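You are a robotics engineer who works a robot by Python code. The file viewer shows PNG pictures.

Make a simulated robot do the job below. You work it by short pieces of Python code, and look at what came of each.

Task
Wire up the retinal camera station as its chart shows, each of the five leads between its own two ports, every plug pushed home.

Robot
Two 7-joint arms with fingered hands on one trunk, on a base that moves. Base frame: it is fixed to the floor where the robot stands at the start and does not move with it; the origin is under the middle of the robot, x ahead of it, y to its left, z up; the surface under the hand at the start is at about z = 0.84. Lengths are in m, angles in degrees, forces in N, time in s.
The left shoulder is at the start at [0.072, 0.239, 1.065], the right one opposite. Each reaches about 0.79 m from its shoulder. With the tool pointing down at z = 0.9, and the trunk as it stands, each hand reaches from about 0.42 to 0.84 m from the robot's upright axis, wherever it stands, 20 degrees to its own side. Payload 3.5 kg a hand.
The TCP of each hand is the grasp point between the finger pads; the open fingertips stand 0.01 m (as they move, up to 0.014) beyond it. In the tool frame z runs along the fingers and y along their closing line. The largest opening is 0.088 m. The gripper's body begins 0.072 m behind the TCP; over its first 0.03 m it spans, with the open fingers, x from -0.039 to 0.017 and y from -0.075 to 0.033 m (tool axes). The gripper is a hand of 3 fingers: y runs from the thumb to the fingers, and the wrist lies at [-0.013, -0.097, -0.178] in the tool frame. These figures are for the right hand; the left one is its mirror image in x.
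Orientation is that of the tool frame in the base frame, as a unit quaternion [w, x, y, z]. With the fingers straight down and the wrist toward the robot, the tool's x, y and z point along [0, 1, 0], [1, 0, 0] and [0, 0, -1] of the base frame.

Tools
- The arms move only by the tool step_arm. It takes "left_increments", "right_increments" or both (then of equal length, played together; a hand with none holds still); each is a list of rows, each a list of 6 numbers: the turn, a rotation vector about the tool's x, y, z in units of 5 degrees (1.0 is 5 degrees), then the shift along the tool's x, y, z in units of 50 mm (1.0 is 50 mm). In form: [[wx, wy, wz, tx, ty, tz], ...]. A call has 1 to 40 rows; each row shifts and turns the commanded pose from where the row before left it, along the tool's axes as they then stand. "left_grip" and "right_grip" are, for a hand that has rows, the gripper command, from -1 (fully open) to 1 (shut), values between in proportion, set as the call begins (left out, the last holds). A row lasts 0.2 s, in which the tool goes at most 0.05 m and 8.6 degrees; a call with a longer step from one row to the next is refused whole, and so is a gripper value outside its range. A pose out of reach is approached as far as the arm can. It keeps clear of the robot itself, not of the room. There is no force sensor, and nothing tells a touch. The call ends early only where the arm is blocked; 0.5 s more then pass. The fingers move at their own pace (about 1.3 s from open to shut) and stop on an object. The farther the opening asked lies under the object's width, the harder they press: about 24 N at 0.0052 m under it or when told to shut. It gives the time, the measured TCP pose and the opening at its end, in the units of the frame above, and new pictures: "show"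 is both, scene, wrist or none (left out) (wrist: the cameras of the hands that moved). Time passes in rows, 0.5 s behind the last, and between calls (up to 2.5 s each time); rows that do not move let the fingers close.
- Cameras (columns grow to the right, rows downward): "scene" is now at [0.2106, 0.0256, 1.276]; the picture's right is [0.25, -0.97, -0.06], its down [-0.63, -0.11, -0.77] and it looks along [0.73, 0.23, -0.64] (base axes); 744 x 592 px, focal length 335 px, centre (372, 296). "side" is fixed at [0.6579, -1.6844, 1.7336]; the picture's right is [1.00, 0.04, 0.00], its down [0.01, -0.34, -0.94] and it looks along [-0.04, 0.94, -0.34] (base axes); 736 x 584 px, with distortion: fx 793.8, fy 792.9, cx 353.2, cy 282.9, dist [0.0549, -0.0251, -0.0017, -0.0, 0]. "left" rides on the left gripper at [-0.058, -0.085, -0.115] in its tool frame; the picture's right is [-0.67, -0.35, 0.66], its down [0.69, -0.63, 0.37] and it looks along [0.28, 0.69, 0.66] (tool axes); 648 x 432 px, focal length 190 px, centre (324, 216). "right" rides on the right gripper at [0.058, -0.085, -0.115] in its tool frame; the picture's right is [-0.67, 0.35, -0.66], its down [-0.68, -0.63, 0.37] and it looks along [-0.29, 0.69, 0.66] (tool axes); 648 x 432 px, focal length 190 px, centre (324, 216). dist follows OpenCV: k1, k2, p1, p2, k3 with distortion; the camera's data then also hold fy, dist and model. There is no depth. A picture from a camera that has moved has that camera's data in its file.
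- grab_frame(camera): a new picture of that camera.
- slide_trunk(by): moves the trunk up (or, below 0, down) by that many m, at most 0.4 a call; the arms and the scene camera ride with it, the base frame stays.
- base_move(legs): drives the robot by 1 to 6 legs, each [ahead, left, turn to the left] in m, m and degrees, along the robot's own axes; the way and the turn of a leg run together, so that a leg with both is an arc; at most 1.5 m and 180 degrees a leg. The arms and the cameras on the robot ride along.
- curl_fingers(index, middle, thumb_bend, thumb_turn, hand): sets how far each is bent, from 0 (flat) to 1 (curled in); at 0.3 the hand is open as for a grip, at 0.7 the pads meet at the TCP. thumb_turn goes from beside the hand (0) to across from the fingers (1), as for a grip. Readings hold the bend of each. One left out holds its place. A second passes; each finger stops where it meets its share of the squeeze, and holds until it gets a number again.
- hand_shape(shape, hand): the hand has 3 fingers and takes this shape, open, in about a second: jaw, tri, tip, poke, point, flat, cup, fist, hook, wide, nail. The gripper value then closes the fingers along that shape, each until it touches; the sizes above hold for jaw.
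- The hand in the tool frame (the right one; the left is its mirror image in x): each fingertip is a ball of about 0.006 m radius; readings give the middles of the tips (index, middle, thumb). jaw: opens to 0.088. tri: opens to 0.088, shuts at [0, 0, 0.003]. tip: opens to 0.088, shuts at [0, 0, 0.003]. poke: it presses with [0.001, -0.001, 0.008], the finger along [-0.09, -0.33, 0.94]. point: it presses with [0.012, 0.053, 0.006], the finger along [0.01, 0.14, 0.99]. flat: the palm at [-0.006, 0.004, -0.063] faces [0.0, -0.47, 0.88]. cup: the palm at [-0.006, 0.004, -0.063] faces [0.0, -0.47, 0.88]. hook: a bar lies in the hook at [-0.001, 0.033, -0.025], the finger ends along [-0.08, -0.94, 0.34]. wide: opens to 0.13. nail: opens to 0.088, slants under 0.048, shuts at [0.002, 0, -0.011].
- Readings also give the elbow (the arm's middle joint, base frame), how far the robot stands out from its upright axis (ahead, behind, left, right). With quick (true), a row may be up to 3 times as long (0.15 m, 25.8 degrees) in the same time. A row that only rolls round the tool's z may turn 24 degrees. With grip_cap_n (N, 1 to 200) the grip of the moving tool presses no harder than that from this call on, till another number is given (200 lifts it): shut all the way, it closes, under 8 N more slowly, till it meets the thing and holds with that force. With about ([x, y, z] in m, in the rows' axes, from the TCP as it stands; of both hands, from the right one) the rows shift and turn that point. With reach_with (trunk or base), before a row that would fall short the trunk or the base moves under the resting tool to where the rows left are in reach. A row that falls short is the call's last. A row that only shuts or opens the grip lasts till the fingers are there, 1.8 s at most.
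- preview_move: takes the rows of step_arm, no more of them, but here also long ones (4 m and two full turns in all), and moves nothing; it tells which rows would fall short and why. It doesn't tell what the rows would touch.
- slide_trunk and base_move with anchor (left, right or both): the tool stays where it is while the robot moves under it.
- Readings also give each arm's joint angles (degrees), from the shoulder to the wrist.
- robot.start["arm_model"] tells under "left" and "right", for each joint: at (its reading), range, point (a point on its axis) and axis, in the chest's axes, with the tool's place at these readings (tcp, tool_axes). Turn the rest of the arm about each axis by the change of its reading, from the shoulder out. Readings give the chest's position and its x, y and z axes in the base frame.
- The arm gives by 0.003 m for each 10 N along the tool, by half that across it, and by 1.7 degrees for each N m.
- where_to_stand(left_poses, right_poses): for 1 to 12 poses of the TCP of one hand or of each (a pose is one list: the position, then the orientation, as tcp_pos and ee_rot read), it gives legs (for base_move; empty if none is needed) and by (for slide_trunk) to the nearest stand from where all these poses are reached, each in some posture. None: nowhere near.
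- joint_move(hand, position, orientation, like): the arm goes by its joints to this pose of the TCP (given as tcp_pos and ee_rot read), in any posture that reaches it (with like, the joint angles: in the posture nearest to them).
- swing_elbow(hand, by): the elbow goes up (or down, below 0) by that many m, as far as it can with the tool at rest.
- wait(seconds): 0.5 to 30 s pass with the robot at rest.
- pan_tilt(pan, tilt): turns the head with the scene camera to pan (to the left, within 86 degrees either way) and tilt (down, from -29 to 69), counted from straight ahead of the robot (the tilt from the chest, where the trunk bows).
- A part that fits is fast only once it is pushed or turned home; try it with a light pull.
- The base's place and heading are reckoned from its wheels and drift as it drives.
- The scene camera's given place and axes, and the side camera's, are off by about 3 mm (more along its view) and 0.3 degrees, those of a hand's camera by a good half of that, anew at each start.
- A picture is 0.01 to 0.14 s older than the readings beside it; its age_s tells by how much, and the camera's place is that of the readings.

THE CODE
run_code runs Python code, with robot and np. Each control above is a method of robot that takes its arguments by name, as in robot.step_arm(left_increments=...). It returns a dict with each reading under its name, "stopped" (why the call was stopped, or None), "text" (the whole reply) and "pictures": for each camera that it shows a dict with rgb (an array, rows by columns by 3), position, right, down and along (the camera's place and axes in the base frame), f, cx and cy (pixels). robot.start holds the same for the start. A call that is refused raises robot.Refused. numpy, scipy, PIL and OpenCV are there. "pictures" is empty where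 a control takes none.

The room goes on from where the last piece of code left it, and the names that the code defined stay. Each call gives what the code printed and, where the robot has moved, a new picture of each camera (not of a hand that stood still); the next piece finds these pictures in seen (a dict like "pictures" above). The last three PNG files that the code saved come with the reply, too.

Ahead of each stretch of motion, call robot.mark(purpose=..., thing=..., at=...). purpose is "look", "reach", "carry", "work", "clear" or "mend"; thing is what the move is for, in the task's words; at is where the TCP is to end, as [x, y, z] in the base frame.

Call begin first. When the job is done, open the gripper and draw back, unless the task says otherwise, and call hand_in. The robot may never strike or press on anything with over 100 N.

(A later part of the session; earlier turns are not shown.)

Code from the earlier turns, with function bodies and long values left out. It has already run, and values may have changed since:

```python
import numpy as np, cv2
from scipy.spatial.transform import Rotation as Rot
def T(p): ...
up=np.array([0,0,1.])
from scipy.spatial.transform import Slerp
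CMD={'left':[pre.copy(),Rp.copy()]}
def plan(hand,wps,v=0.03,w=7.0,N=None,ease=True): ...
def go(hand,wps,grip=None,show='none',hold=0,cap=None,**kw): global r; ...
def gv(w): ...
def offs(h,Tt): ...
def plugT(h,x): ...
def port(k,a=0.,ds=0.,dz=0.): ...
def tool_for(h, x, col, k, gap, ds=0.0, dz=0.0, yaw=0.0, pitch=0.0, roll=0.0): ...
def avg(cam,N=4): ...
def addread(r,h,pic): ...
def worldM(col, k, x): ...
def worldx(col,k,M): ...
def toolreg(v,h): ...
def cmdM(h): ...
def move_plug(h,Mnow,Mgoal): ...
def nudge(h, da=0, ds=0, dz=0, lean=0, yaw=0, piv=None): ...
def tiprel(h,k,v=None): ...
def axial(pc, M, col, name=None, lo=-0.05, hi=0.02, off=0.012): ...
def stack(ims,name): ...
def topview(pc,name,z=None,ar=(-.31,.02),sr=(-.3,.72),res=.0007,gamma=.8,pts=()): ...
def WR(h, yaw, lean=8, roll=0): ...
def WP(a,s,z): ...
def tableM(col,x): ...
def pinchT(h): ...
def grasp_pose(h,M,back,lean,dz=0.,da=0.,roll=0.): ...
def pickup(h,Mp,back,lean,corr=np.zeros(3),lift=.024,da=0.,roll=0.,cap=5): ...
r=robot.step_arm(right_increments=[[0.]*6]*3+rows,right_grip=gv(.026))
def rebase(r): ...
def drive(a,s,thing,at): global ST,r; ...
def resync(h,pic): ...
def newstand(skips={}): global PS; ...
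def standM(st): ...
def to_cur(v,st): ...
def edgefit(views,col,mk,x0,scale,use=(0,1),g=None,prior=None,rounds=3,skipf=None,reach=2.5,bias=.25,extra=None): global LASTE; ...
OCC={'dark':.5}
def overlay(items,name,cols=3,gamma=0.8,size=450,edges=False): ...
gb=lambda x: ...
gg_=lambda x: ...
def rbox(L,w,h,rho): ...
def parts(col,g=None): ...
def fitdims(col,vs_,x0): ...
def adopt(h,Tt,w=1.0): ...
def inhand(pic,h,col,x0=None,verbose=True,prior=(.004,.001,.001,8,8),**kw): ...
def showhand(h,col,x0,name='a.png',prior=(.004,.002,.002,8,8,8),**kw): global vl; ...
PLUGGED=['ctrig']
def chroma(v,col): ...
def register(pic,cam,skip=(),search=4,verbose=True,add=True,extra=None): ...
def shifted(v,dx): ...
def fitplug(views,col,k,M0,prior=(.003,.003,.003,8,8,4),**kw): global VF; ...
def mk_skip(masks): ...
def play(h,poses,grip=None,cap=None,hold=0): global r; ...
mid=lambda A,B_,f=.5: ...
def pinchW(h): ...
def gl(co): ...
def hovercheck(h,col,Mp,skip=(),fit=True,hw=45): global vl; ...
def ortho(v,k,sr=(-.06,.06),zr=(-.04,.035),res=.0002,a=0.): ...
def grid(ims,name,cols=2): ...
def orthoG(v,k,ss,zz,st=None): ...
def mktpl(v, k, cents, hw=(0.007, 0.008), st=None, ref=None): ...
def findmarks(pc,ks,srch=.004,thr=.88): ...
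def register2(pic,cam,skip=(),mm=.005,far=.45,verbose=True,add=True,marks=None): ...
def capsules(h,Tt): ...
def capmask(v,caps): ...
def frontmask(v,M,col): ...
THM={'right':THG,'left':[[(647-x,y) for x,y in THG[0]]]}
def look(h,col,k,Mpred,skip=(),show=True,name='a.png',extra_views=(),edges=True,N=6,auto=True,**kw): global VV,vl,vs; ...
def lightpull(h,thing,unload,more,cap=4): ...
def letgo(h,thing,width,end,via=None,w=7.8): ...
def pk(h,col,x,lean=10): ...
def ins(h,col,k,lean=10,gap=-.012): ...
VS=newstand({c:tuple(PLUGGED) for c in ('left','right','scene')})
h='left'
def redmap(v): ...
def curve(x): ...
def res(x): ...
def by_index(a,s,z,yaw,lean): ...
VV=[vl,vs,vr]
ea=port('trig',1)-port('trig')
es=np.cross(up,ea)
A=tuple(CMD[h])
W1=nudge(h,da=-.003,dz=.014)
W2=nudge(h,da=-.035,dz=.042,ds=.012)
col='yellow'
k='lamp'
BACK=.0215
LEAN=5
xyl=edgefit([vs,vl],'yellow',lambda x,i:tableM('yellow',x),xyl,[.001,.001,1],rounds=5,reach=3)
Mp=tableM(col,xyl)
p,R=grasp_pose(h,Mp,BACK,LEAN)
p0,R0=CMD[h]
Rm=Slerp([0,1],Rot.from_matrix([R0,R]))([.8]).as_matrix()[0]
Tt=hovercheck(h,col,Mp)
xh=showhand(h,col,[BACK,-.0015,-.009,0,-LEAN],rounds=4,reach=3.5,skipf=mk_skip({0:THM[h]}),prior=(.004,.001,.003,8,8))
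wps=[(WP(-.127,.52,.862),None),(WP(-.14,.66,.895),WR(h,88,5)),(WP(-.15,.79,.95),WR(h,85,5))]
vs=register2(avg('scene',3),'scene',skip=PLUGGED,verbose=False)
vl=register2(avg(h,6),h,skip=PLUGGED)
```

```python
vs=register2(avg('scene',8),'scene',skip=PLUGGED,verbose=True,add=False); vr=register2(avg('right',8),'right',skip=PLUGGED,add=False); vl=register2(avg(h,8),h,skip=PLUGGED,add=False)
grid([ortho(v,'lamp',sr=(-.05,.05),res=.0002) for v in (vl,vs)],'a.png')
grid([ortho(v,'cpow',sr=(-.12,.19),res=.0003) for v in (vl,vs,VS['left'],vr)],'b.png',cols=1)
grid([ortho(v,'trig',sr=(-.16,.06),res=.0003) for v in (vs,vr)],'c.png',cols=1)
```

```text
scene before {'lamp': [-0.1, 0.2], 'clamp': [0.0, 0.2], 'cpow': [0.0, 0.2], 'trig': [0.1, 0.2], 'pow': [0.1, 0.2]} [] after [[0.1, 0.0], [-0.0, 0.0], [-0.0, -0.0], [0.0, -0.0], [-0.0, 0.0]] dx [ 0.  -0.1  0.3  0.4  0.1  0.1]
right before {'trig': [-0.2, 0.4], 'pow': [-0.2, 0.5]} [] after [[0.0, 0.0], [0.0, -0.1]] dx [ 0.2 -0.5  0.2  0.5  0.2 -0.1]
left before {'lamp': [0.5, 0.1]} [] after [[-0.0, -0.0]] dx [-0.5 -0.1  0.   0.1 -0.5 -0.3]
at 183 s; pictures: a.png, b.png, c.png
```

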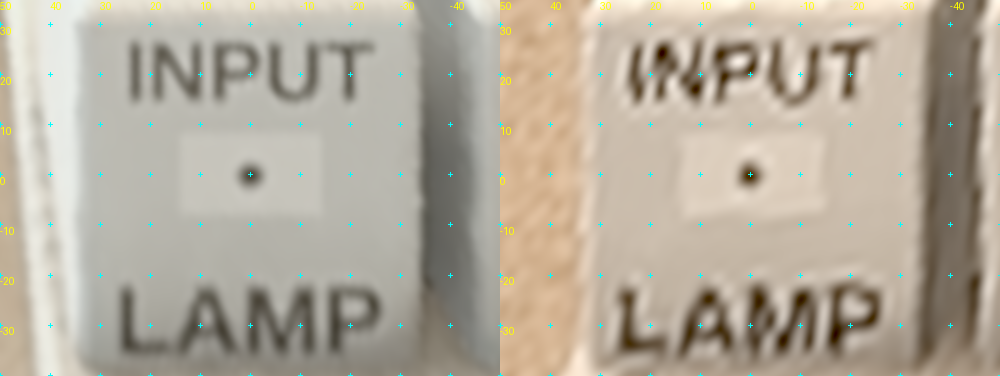

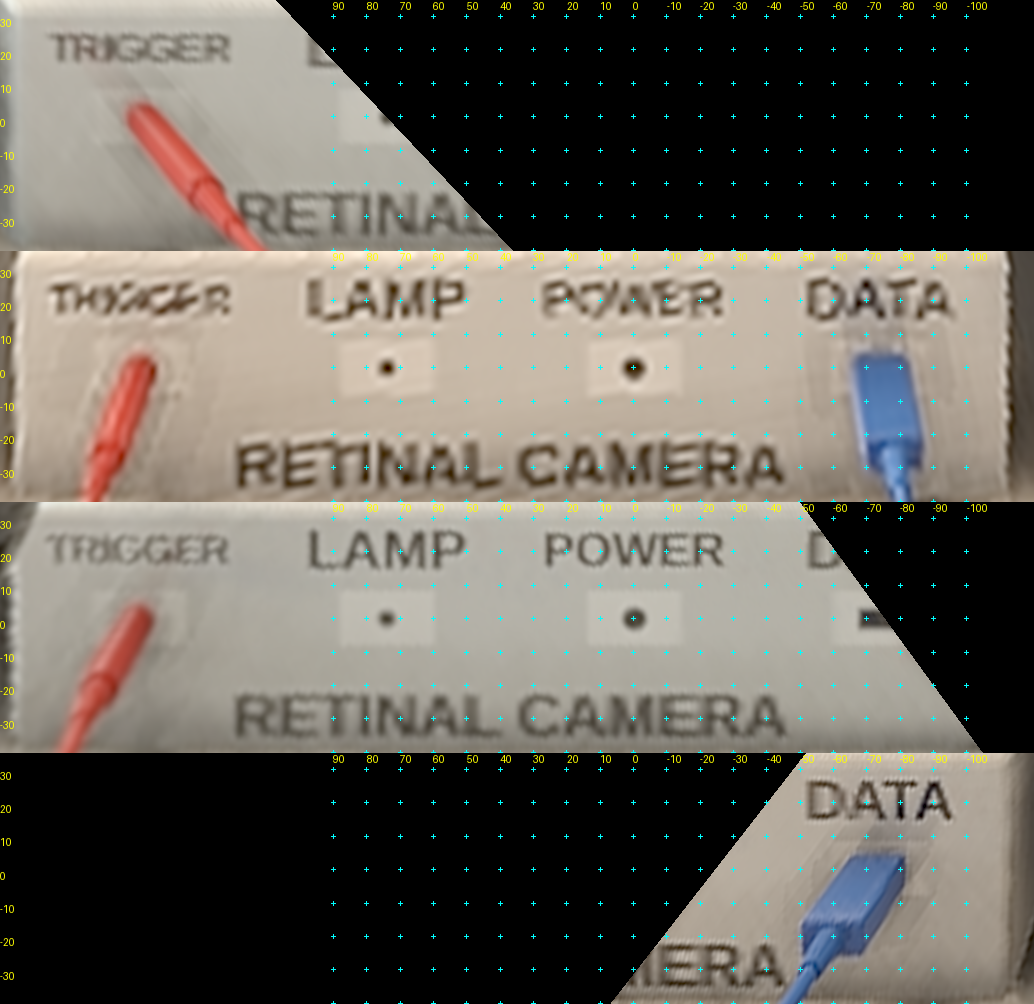

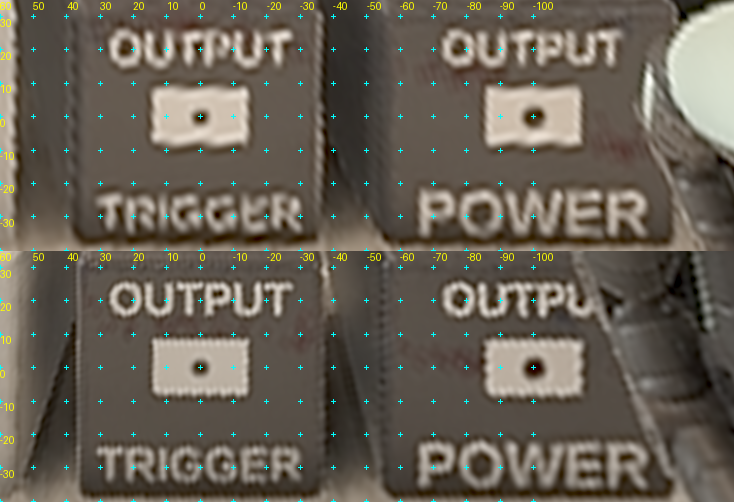

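```python
mktpl(vl,'lamp',[(18,21,7.5,7.5),(-16,21,9,7.5),(19,-29,8.5,8),(-17,-29,9,8)])
mktpl(VS['left'],'clamp',[(15,20,9,7),(-14,20,9,7),(35,-29,10,8),(-18,-29,10,8),(56,20,9,6)])
mktpl(VS['left'],'cpow',[(18,20,9,7),(-17,20,9,7),(23,-29,10,8),(-33,-29,10,8)])
mktpl(vr,'trig',[(19,20,9,7),(-19,20,9,7),(21,-29,10,7),(-20,-29,10,7)])
mktpl(vr,'pow',[(18,20,9,7),(23,-29,10,8),(-23,-29,10,8)])
Tt=toolreg(vl,h); Mpred=Tt@plugT(h,xh); caps=capsules(h,Tt)
M,xw=fitplug([vl,vs],col,k,Mpred,rounds=5,skipf=mk_skip({0:THM[h],1:capmask(vs,caps)}),reach=3)
Mh=np.linalg.inv(toolreg(VF[0],h))@M; print('in hand',np.round(Mh[:3,3]*1e3,1),np.round(Mh[:3,0],3))
Mg=worldM(col,k,[-.012,0,0,0,0]); 
pg,Rg=tool_for(h,xh,col,k,.012)
wps=[(WP(-.115,.785,.948),WR(h,45,5)),(WP(-.09,.73,.91),WR(h,12,5)),(pg-ea*.02+es*.006+up*.003,Rg),(pg,Rg)]
print(robot.preview_move(left_increments=plan(h,wps,v=.03,w=7.8)[0])['text'])
robot.mark(purpose='carry',thing='yellow lead, plug for the LAMP INPUT port',at=[float(x) for x in pg])
go(h,wps,v=.03,w=7.8)
M,xw=look(h,col,k,cmdM(h)@plugT(h,xh),reach=4)
```

```text
lamp hole off -0.04 -0.1
clamp hole off 0.05 0.07
cpow hole off -0.24 0.04
trig hole off 0.11 0.01
pow hole off -0.11 -0.14
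   edges [37, 13] med 0.16 bias [0.11 0.07] cam chi [0.7, 0.4]
   tip mm [-148.1  155.3   74.3] yaw,pitch,roll [77.8 -3.8] sd [1.1 1.7 1.4] [2.4 3. ]
in hand [19.3 -0.6 -7.7] [0.98  0.128 0.152]
every row is in reach
left fingertips at the last pose, as now bent (base frame): [[0.602, 0.738, 0.88], [0.607, 0.748, 0.919], [0.6, 0.757, 0.882]]
left t 186.0 stop None tcp [-0.0537  0.6623  0.8696] err mm [-2.   0.8 -3.3] rot err [ 0.12 -0.12 -0.09] w 0.0054 
   q [81.8, 66.7, -64.4, 73.1, 145.4, -80.6, -49.3] elbow [-0.338  0.847  1.067] 
   tips [[-0.0035, 0.0074, -0.01], [0.0069, -0.0017, -0.0476], [-0.002, -0.0117, -0.0116]] bend [0.74, 1.0, 0.5, 1.0]
left before {'cpow': [-0.3, 0.5]} ['lamp[18, 21] ncc 0.91 d [0.5, 0.6]', 'clamp[-18, -29] ncc 0.90 d [2.6, 1.4]'] after [[-0.1, 0.0], [-0.0, 0.0], [0.1, -0.1]] dx [ 0.5 -0.5 -0.2  0.8  0.4  0.1]
   edges [51, 10] med 0.14 bias [0.3  0.06] cam chi [0.1, 0.1]
   tip mm [-14.2   2.2  -0.5] yaw,pitch,roll [0.8 3.8] sd [0.5 0.4 0.6] [0.5 0.7]
   in hand: front [19.3 -2.  -8.5] axis [0.999 0.03  0.022] reg-cmd [-1.7  1.  -2.8] 
   tips [[-50.6, -8.3, -2.0], [-44.0, 1.2, 36.4], [-50.1, 10.8, -0.3]]
at 186 s; pictures: scene, left, side, a.png
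```

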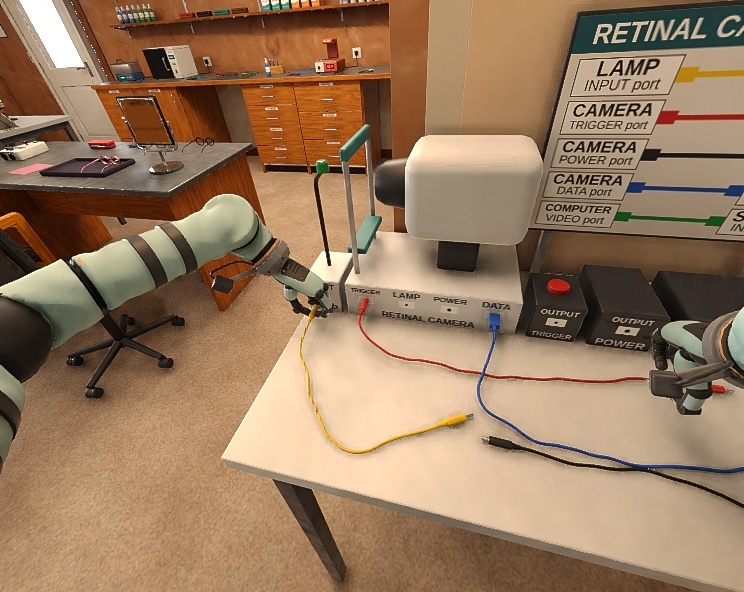

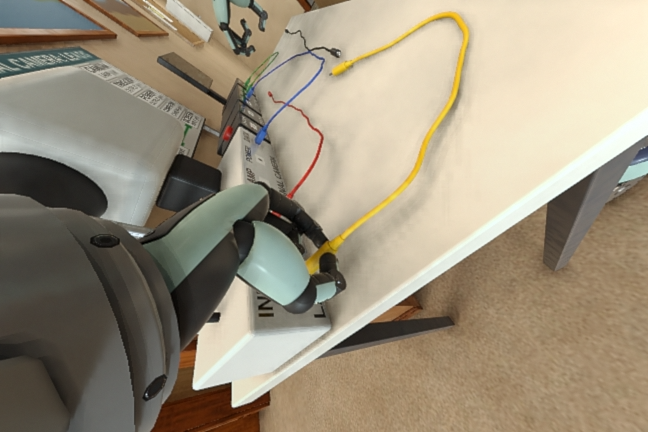

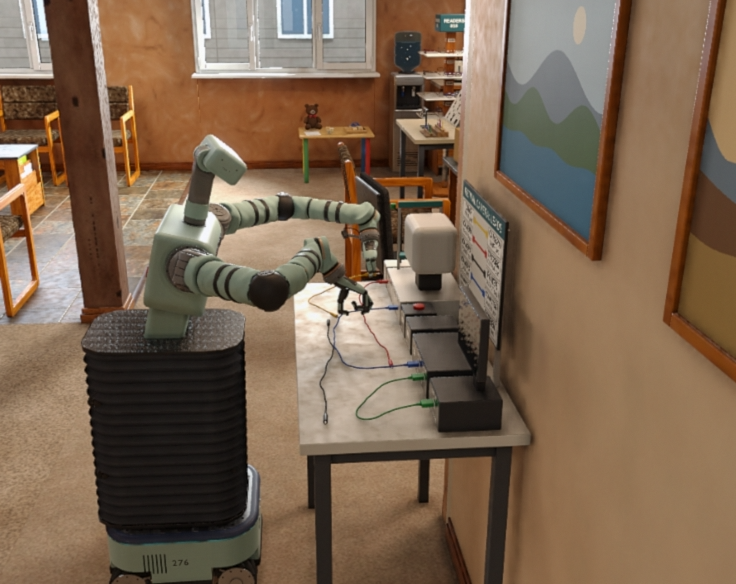

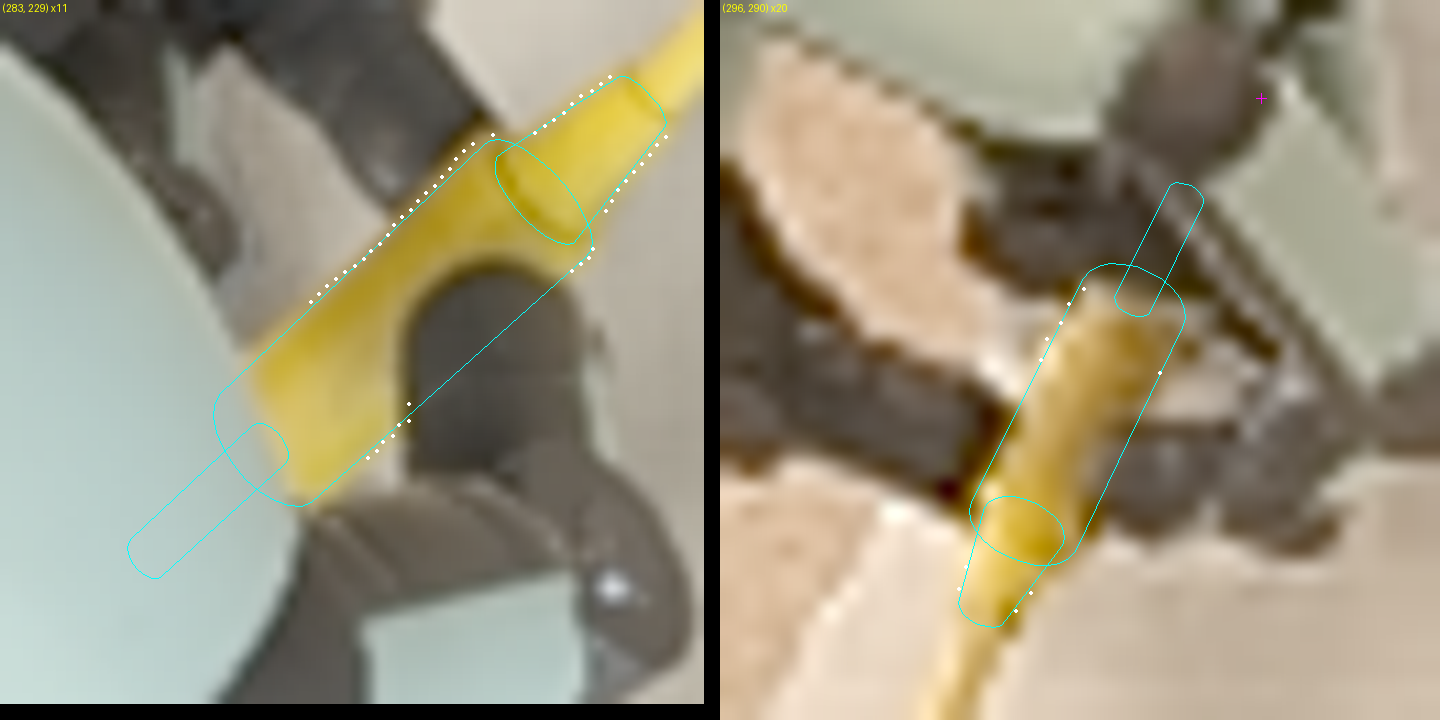

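```python
def nearcaps(v,caps,M):
    c=M[:3,3]-.02*M[:3,0]; return [q for q in caps if np.linalg.norm((q[0]+q[1])/2-v['position'])<np.linalg.norm(c-v['position'])+.002]
def look(h,col,k,Mpred,skip=(),show=True,name='a.png',extra_views=(),edges=True,N=6,auto=True,**kw):
    global vl,vs,VV
    sk=(k,)+tuple(skip)+tuple(PLUGGED)
    pl=avg(h,N); ps=avg('scene',N); addread(r,h,pl)
    vl=register2(pl,h,skip=sk); vs=register2(ps,'scene',skip=sk,verbose=False)
    VV=[vl,vs]+[register2(avg(c,N),c,skip=sk,verbose=False) for c in extra_views]
    caps=capsules(h,toolreg(vl,h)); masks={0:THM[h]}
    for i in range(1,len(VV)): masks[i]=capmask(VV[i],nearcaps(VV[i],caps,Mpred))+frontmask(VV[i],Mpred,col)
    M,xw=fitplug(VV,col,k,Mpred,rounds=4,skipf=mk_skip(masks if auto else {}),**kw); vl,vs=VF[:2]
    Tt=toolreg(vl,h); Mh=np.linalg.inv(Tt)@M; print('   in hand: front',np.round(Mh[:3,3]*1e3,1),'axis',np.round(Mh[:3,0],3),'reg-cmd',np.round((T(Tt[:3,3])-T(CMD[h][0]))*1e3,1),'\n   tips',np.round(tiprel(h,k)*1e3,1).tolist())
    if show: overlay([(vl,M,col,32),(vs,M,col,18,[port(k)])]+[(v,M,col,30,[port(k)]) for v in VF[2:]],name,size=720 if not extra_views else 540,gamma=.55,edges=edges)
    return M,xw
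M,xw=look(h,col,k,M,reach=2.5,name='b.png')
Mg=worldM(col,k,[-.004,0.0002,0,0,1.])
pg,Rg=move_plug(h,M,Mg)
robot.mark(purpose='carry',thing='yellow lead, plug for the LAMP INPUT port',at=[float(x) for x in pg])
go(h,[(pg,Rg)],N=3)
M,xw=look(h,col,k,Mg,reach=3)
```

```text
left before {'cpow': [-0.3, 0.5]} ['lamp[18, 21] ncc 0.91 d [0.5, 0.6]', 'clamp[-18, -29] ncc 0.90 d [2.5, 1.4]'] after [[-0.1, -0.0], [-0.0, 0.0], [0.1, -0.1]] dx [ 0.5 -0.5 -0.2  0.8  0.4  0.1]
   edges [53, 13] med 0.14 bias [0.23 0.08] cam chi [0.1, 0.1]
   tip mm [-14.5   2.2  -0.5] yaw,pitch,roll [0.7 3.9] sd [0.5 0.5 0.7] [0.7 0.9]
   in hand: front [19.1 -1.9 -8.6] axis [0.999 0.031 0.021] reg-cmd [-1.7  1.1 -2.8] 
   tips [[-50.7, -8.3, -2.0], [-44.1, 1.2, 36.4], [-50.1, 10.8, -0.3]]
left t 187.0 stop None tcp [-0.0432  0.6598  0.8735] err mm [-1.6 -0.1 -1.5] rot err [-0.26 -0.22 -0.37] w 0.0054 
   q [83.9, 62.9, -65.1, 65.8, 149.0, -86.6, -48.4] elbow [-0.323  0.832  1.063] 
   tips [[-0.0035, 0.0074, -0.01], [0.0069, -0.0017, -0.0476], [-0.002, -0.0117, -0.0116]] bend [0.74, 1.0, 0.5, 1.0]
left before {'clamp': [-0.2, -0.4], 'cpow': [-0.1, -0.3]} [] after [[0.0, 0.1], [-0.0, -0.1]] dx [ 0.2  0.4  0.  -0.2  0.1 -0. ]
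   edges [52, 11] med 0.15 bias [0.38 0.1 ] cam chi [0.4, 0.2]
   tip mm [-3.5  0.5  0. ] yaw,pitch,roll [0.7 1.8] sd [0.6 0.6 0.8] [0.7 0.9]
   in hand: front [19.6 -2.  -8.8] axis [1.    0.026 0.008] reg-cmd [-1.8  1.  -3.1] 
   tips [[-40.3, -9.9, -0.0], [-31.7, -0.2, 37.9], [-39.6, 9.3, 1.5]]
at 187 s; pictures: scene, left, side, b.png, a.png
```

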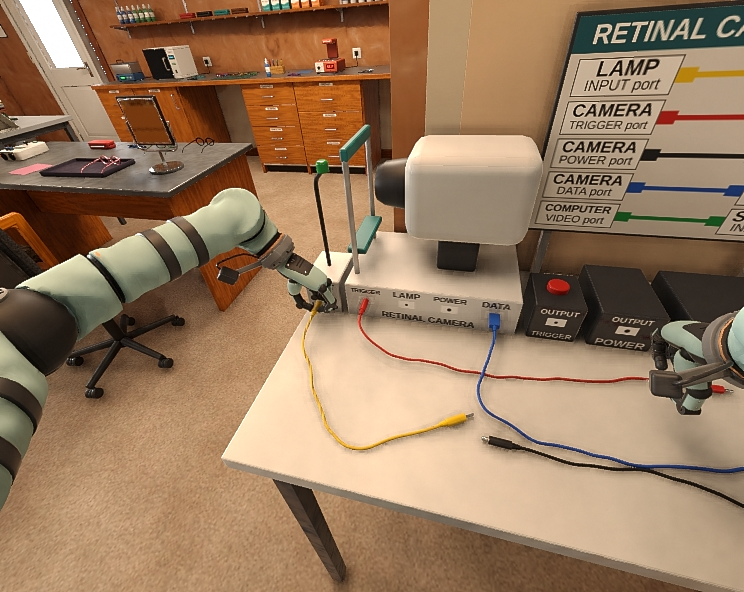

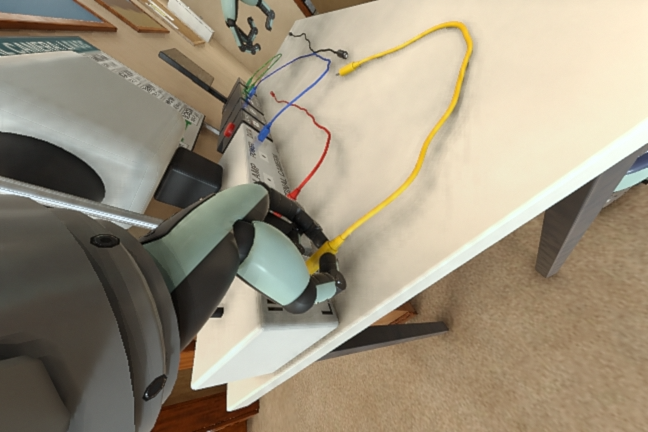

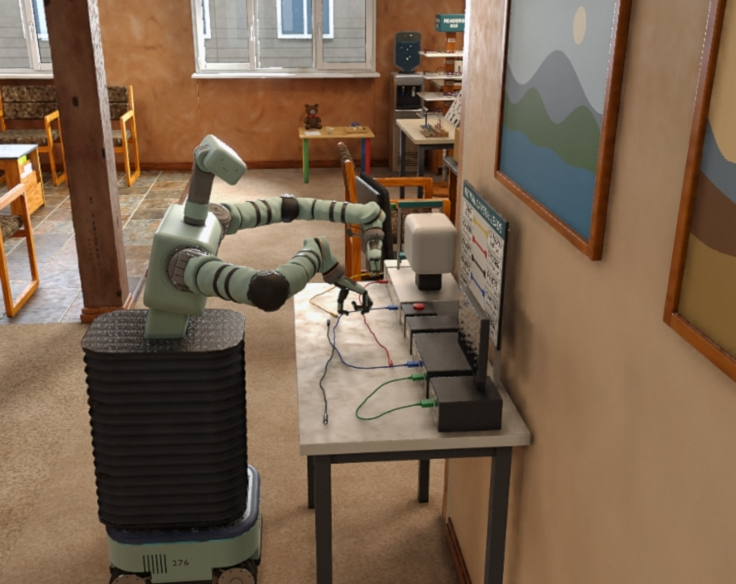

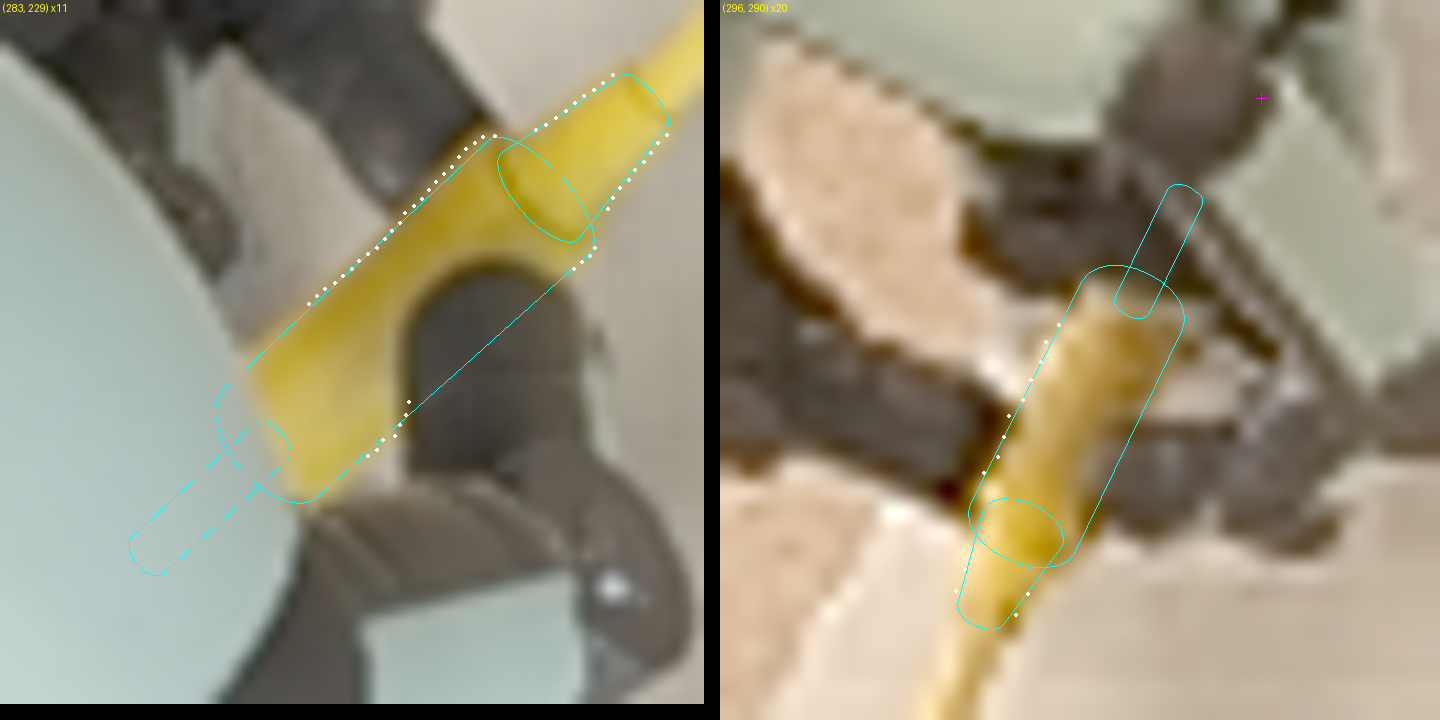

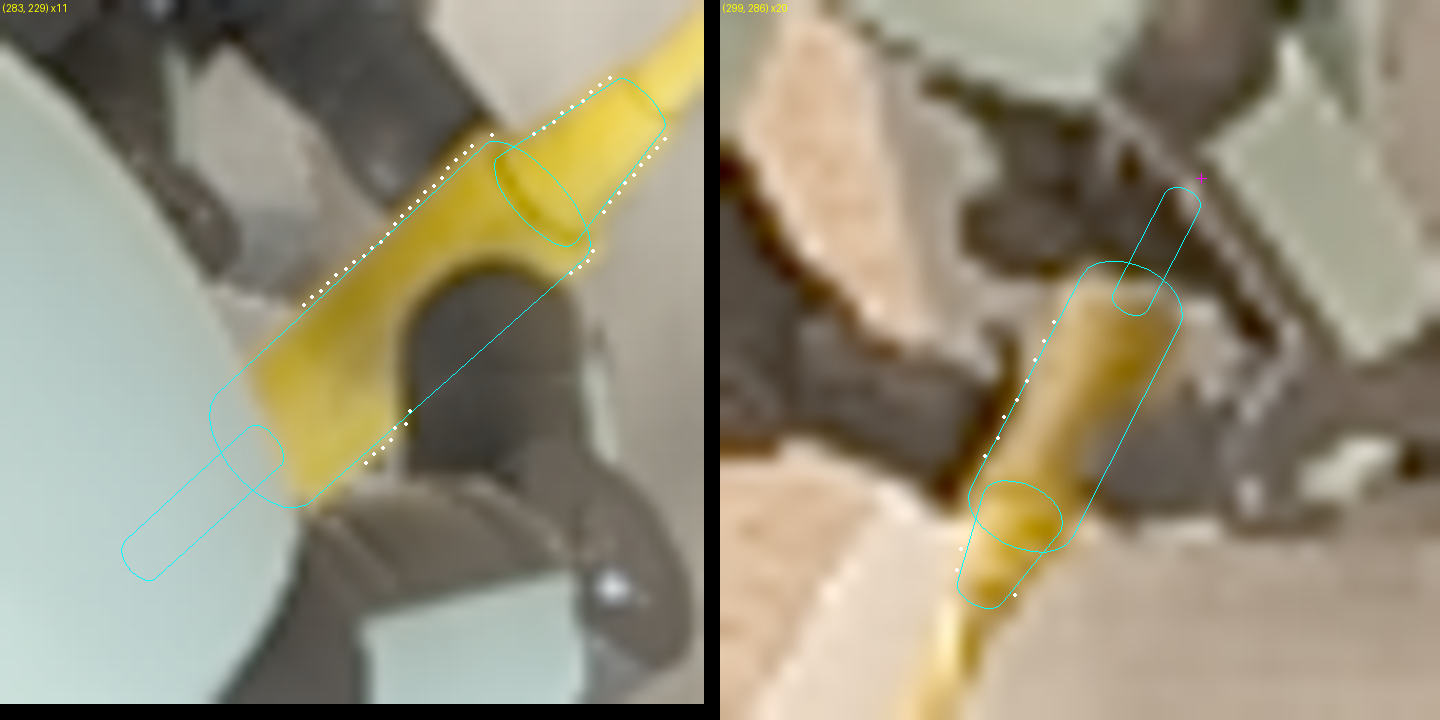

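```python
wp=[move_plug(h,M,worldM(col,k,x)) for x in ([-.002,-.0001,0,.5,1.5],[.0035,-.0001,0,.5,1.5])]
robot.mark(purpose='work',thing='yellow lead, plug into the LAMP INPUT port',at=[float(x) for x in wp[-1][0]])
play(h,[wp[0],mid(wp[0],wp[1],.25),mid(wp[0],wp[1],.65),wp[1]])
M,xw=look(h,col,k,worldM(col,k,[.002,0,0,0,1]),reach=3.5)
```

```text
left t 188.2 stop None tcp [-0.0363  0.6589  0.8715] err mm [-1.6 -0.5 -3.6] rot err [-0.26  0.11 -0.24] w 0.0054 
   q [83.9, 60.8, -63.1, 62.4, 148.6, -89.4, -48.2] elbow [-0.32   0.829  1.056] 
   tips [[-0.0035, 0.0074, -0.01], [0.0069, -0.0017, -0.0476], [-0.0033, -0.0119, -0.012]] bend [0.75, 1.0, 0.5, 1.0]
left before {'clamp': [0.7, -0.5], 'cpow': [0.5, -0.4]} [] after [[-0.1, 0.0], [0.0, 0.0]] dx [-0.7  0.5 -0.1 -0.6 -0.6 -0.2]
   edges [56, 9] med 0.13 bias [0.35 0.09] cam chi [0.3, 0.1]
   tip mm [ 3.2  0.2 -0. ] yaw,pitch,roll [1.5 1.1] sd [0.5 0.7 0.8] [0.8 1. ]
   in hand: front [19.1 -2.6 -8.3] axis [1.    0.003 0.02 ] reg-cmd [-1.7  0.5 -2.6] 
   tips [[-33.2, -10.9, 0.6], [-24.5, -1.3, 38.5], [-33.6, 8.4, 2.5]]
at 188 s; pictures: scene, left, side, a.png
```

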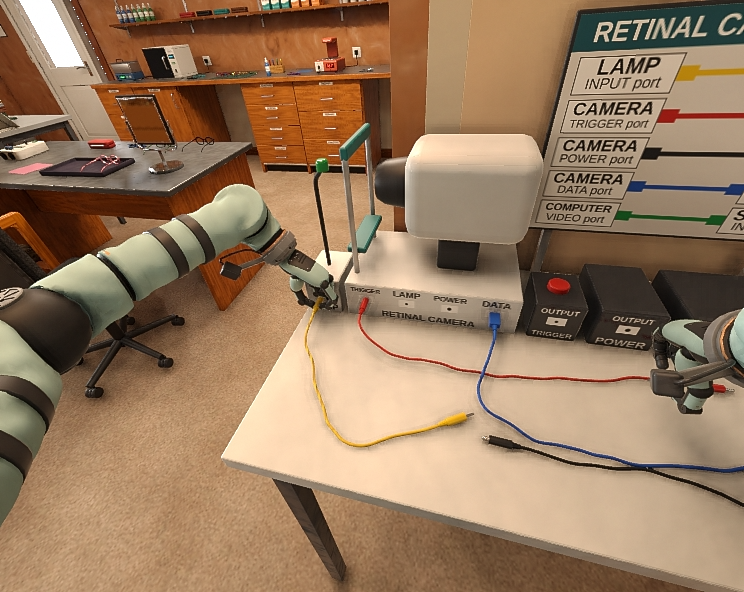

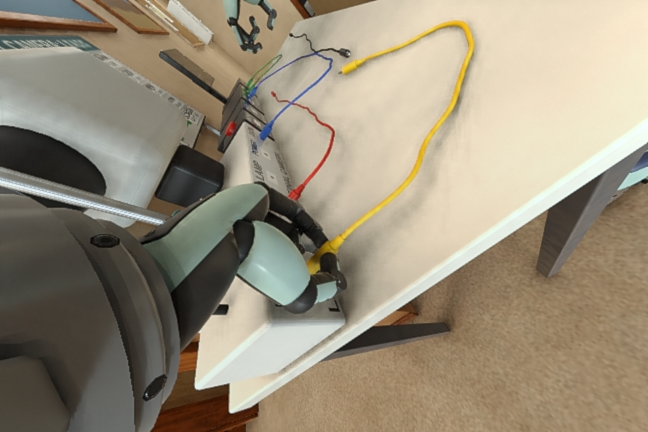

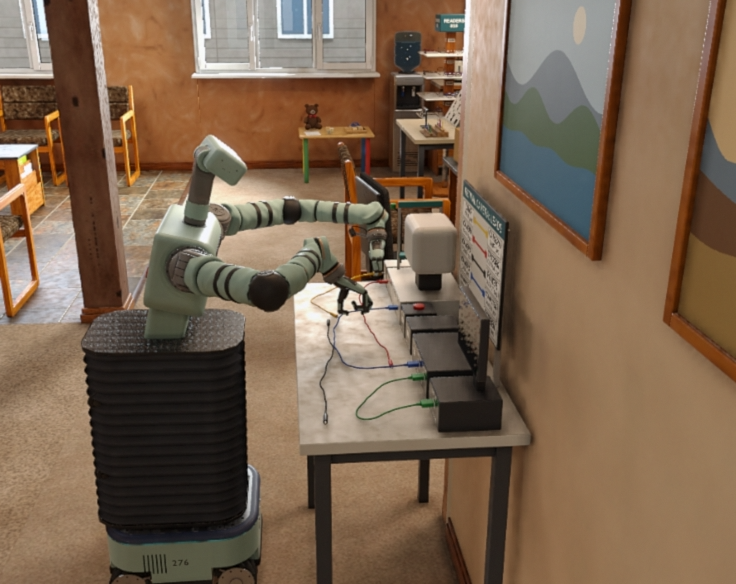

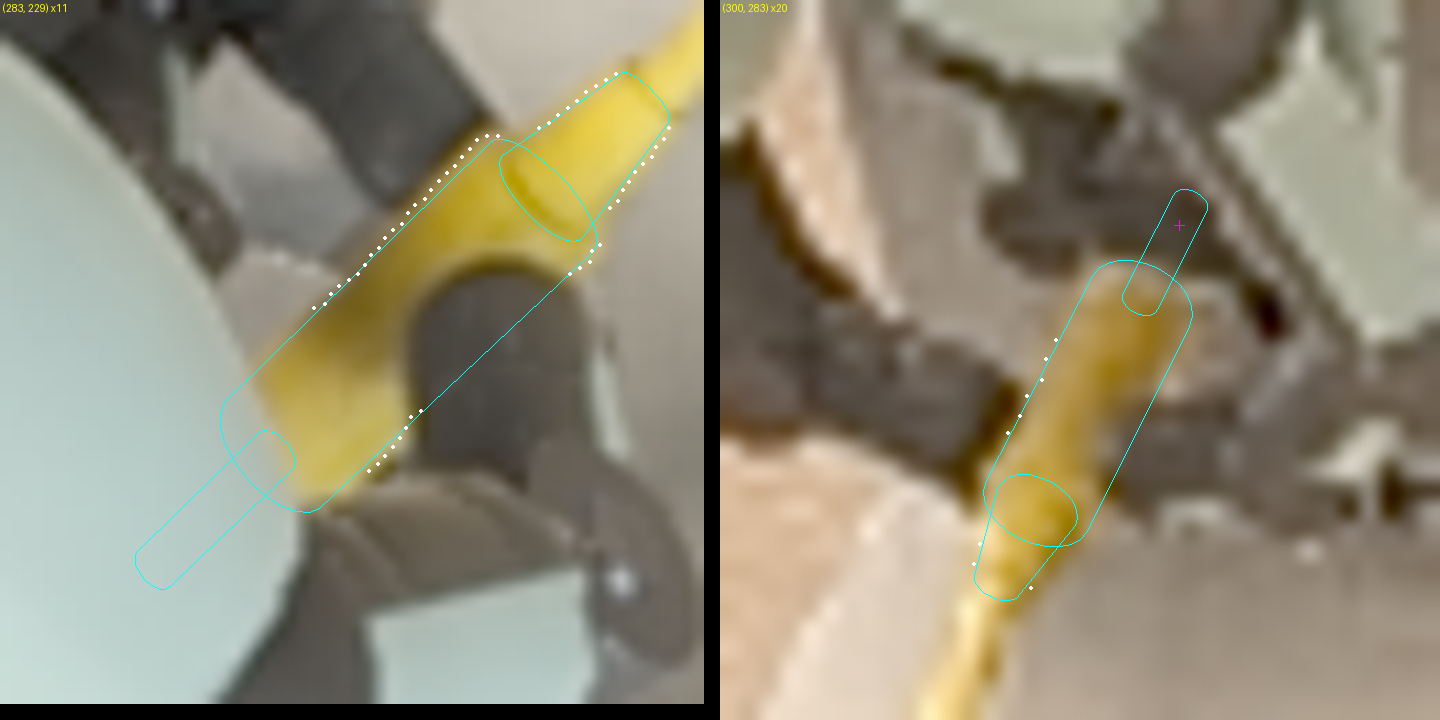

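```python
A=tuple(CMD[h]); Bk=nudge(h,da=.0075,ds=.0007)
play(h,[mid(A,Bk,f) for f in (.25,.55,.85,1)],grip=1,cap=8)
M,xw=look(h,col,k,worldM(col,k,[.009,0,0,0,1]),reach=3.5)
```

```text
left t 189.1 stop None tcp [-0.0295  0.6595  0.8734] err mm [-2.3 -0.7 -1.7] rot err [-0.27  0.11 -0.  ] w 0.0055 
   q [84.6, 59.0, -63.1, 59.2, 148.9, -90.8, -48.9] elbow [-0.311  0.819  1.057] 
   tips [[-0.0027, 0.0057, -0.0108], [0.0076, -0.0019, -0.0494], [-0.003, -0.0121, -0.011]] bend [0.75, 1.0, 0.5, 1.0]
left before {'clamp': [0.6, 0.1], 'cpow': [0.5, 0.2]} [] after [[-0.0, 0.0], [-0.0, -0.0]] dx [-0.5 -0.1 -0.2  0.2 -0.6 -0.1]
   edges [60, 9] med 0.14 bias [0.28 0.15] cam chi [0.2, 0.1]
   tip mm [ 8.3 -0.2  0.3] yaw,pitch,roll [0.9 0.4] sd [0.5 0.7 0.8] [0.8 1.1]
   in hand: front [17.5 -3.2 -9.2] axis [0.999 0.012 0.03 ] reg-cmd [-2.4 -1.  -3. ] 
   tips [[-25.7, -9.9, 1.1], [-17.0, -1.8, 40.0], [-26.5, 7.8, 1.1]]
at 189 s; pictures: scene, left, side, a.png
```

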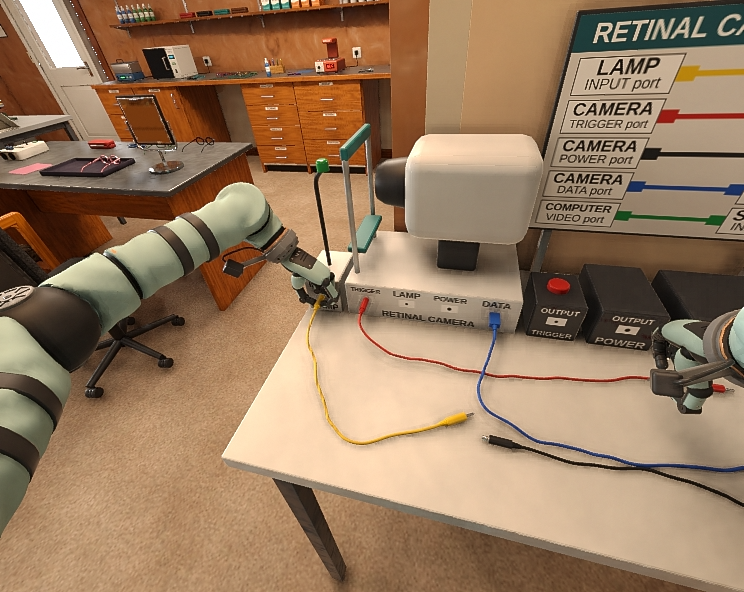

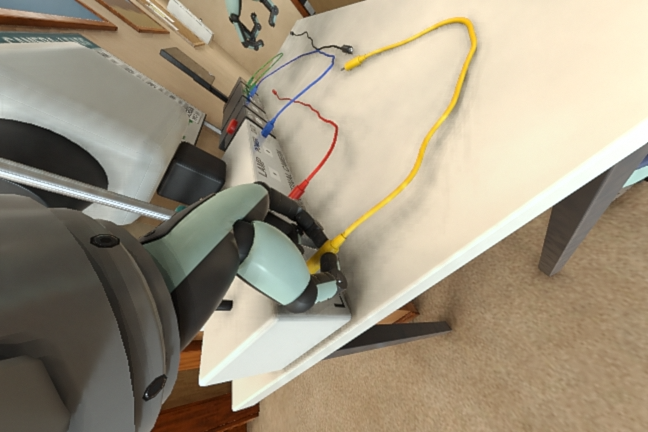

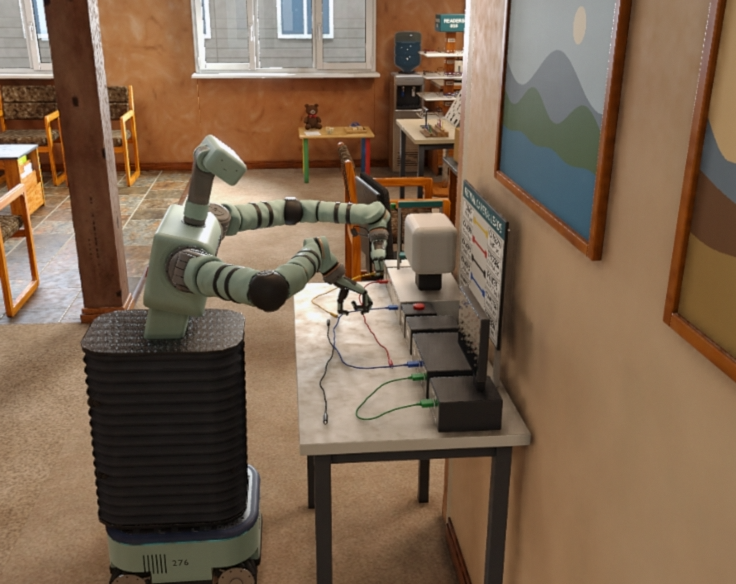

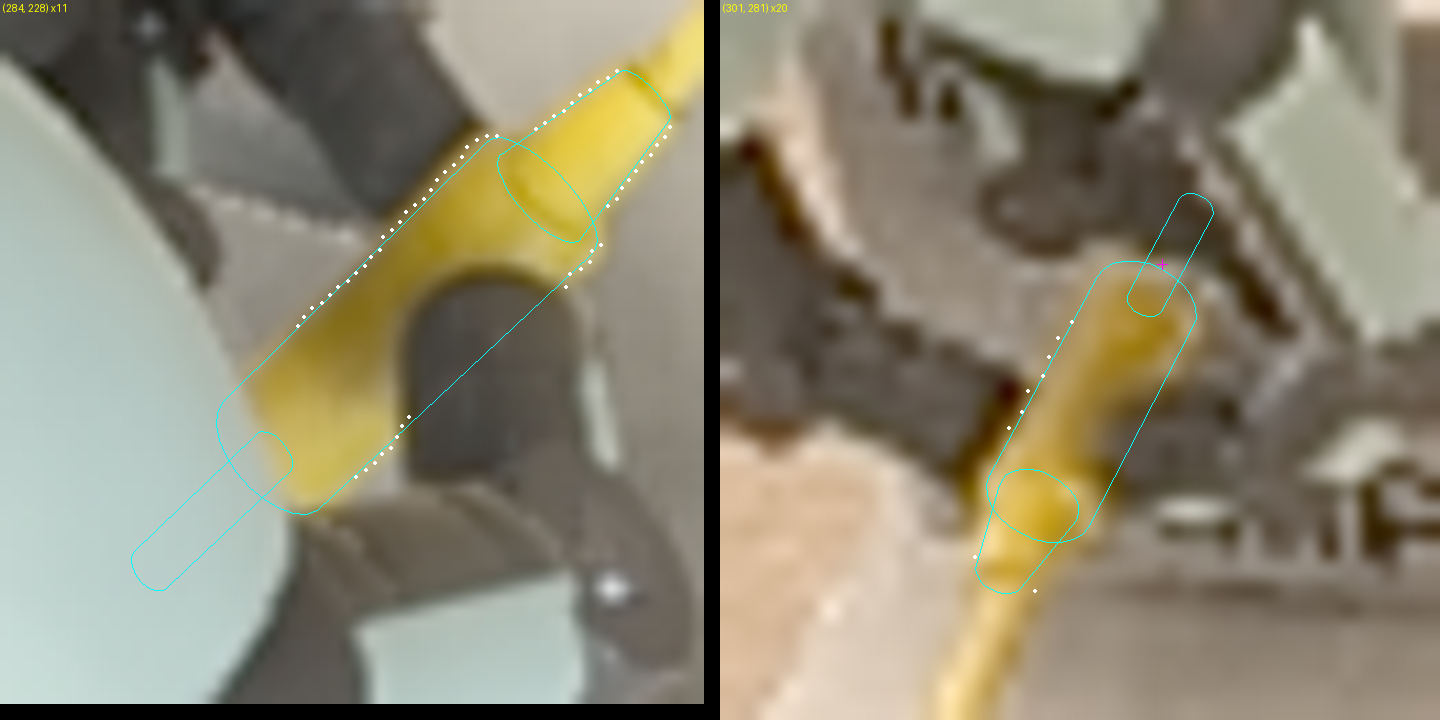

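```python
def to_shoulder(h,thing,back,dz=0,ds=0,lean=0,opening=.015):
    A=tuple(CMD[h]); Bk=nudge(h,da=-back,dz=dz,ds=ds,lean=lean,piv=pinchW(h))
    robot.mark(purpose='work',thing=thing,at=[float(x) for x in Bk[0]])
    sl=Slerp([0,1],Rot.from_matrix([A[1],Bk[1]]))
    play(h,[(A[0]+f*(Bk[0]-A[0]),sl(f).as_matrix()) for f in (.04,.06,.1,.4,.8,1)],grip=gv(opening),cap=12)
    go(h,None,grip=gv(.0045),hold=2)
to_shoulder(h,'yellow lead, push the plug home in the LAMP INPUT port',.0153,dz=-.0008,ds=.0005,lean=3)
M,xw=look(h,col,k,M,reach=2.5,prior=(.002,.0005,.0005,2,2))
```

```text
left t 190.8 stop None tcp [-0.0434  0.6617  0.8717] err mm [-1.5  1.1 -2.8] rot err [-0.17 -0.13 -0.13] w 0.0158 
   q [81.7, 63.8, -61.6, 68.5, 145.6, -84.8, -49.2] elbow [-0.328  0.84   1.058] 
   tips [[-0.0019, 0.0136, -0.0105], [0.0069, -0.0035, -0.0404], [-0.0028, -0.0139, -0.0109]] bend [0.72, 0.93, 0.5, 1.0]
left t 192.3 stop None tcp [-0.0434  0.6608  0.8705] err mm [-1.5  0.2 -4. ] rot err [-0.17 -0.13 -0.13] w 0.0033 
   q [81.7, 63.8, -61.6, 68.6, 145.6, -84.8, -49.1] elbow [-0.328  0.84   1.058] 
   tips [[-0.0031, 0.0057, -0.011], [0.0078, -0.0026, -0.046], [-0.0019, -0.0087, -0.0111]] bend [0.75, 0.98, 0.5, 1.0]
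left before {'clamp': [0.6, -0.4], 'cpow': [0.5, -0.3]} [] after [[-0.0, 0.1], [-0.0, -0.0]] dx [-0.5  0.5 -0.2 -0.2 -0.7 -0.3]
   edges [23, 6] med 0.16 bias [0.16 0.16] cam chi [0.3, 0.1]
   tip mm [ 7.6 -0.3  0.2] yaw,pitch,roll [0.1 1.5] sd [0.8 0.4 0.4] [0.7 0.9]
   in hand: front [30.4 -0.8 -7.2] axis [0.998 0.025 0.059] reg-cmd [-0.9  0.7 -2.7] 
   tips [[-39.9, -7.7, 0.7], [-32.2, 1.1, 36.5], [-39.1, 6.7, 0.8]]
at 192 s; pictures: scene, left, side, a.png
```

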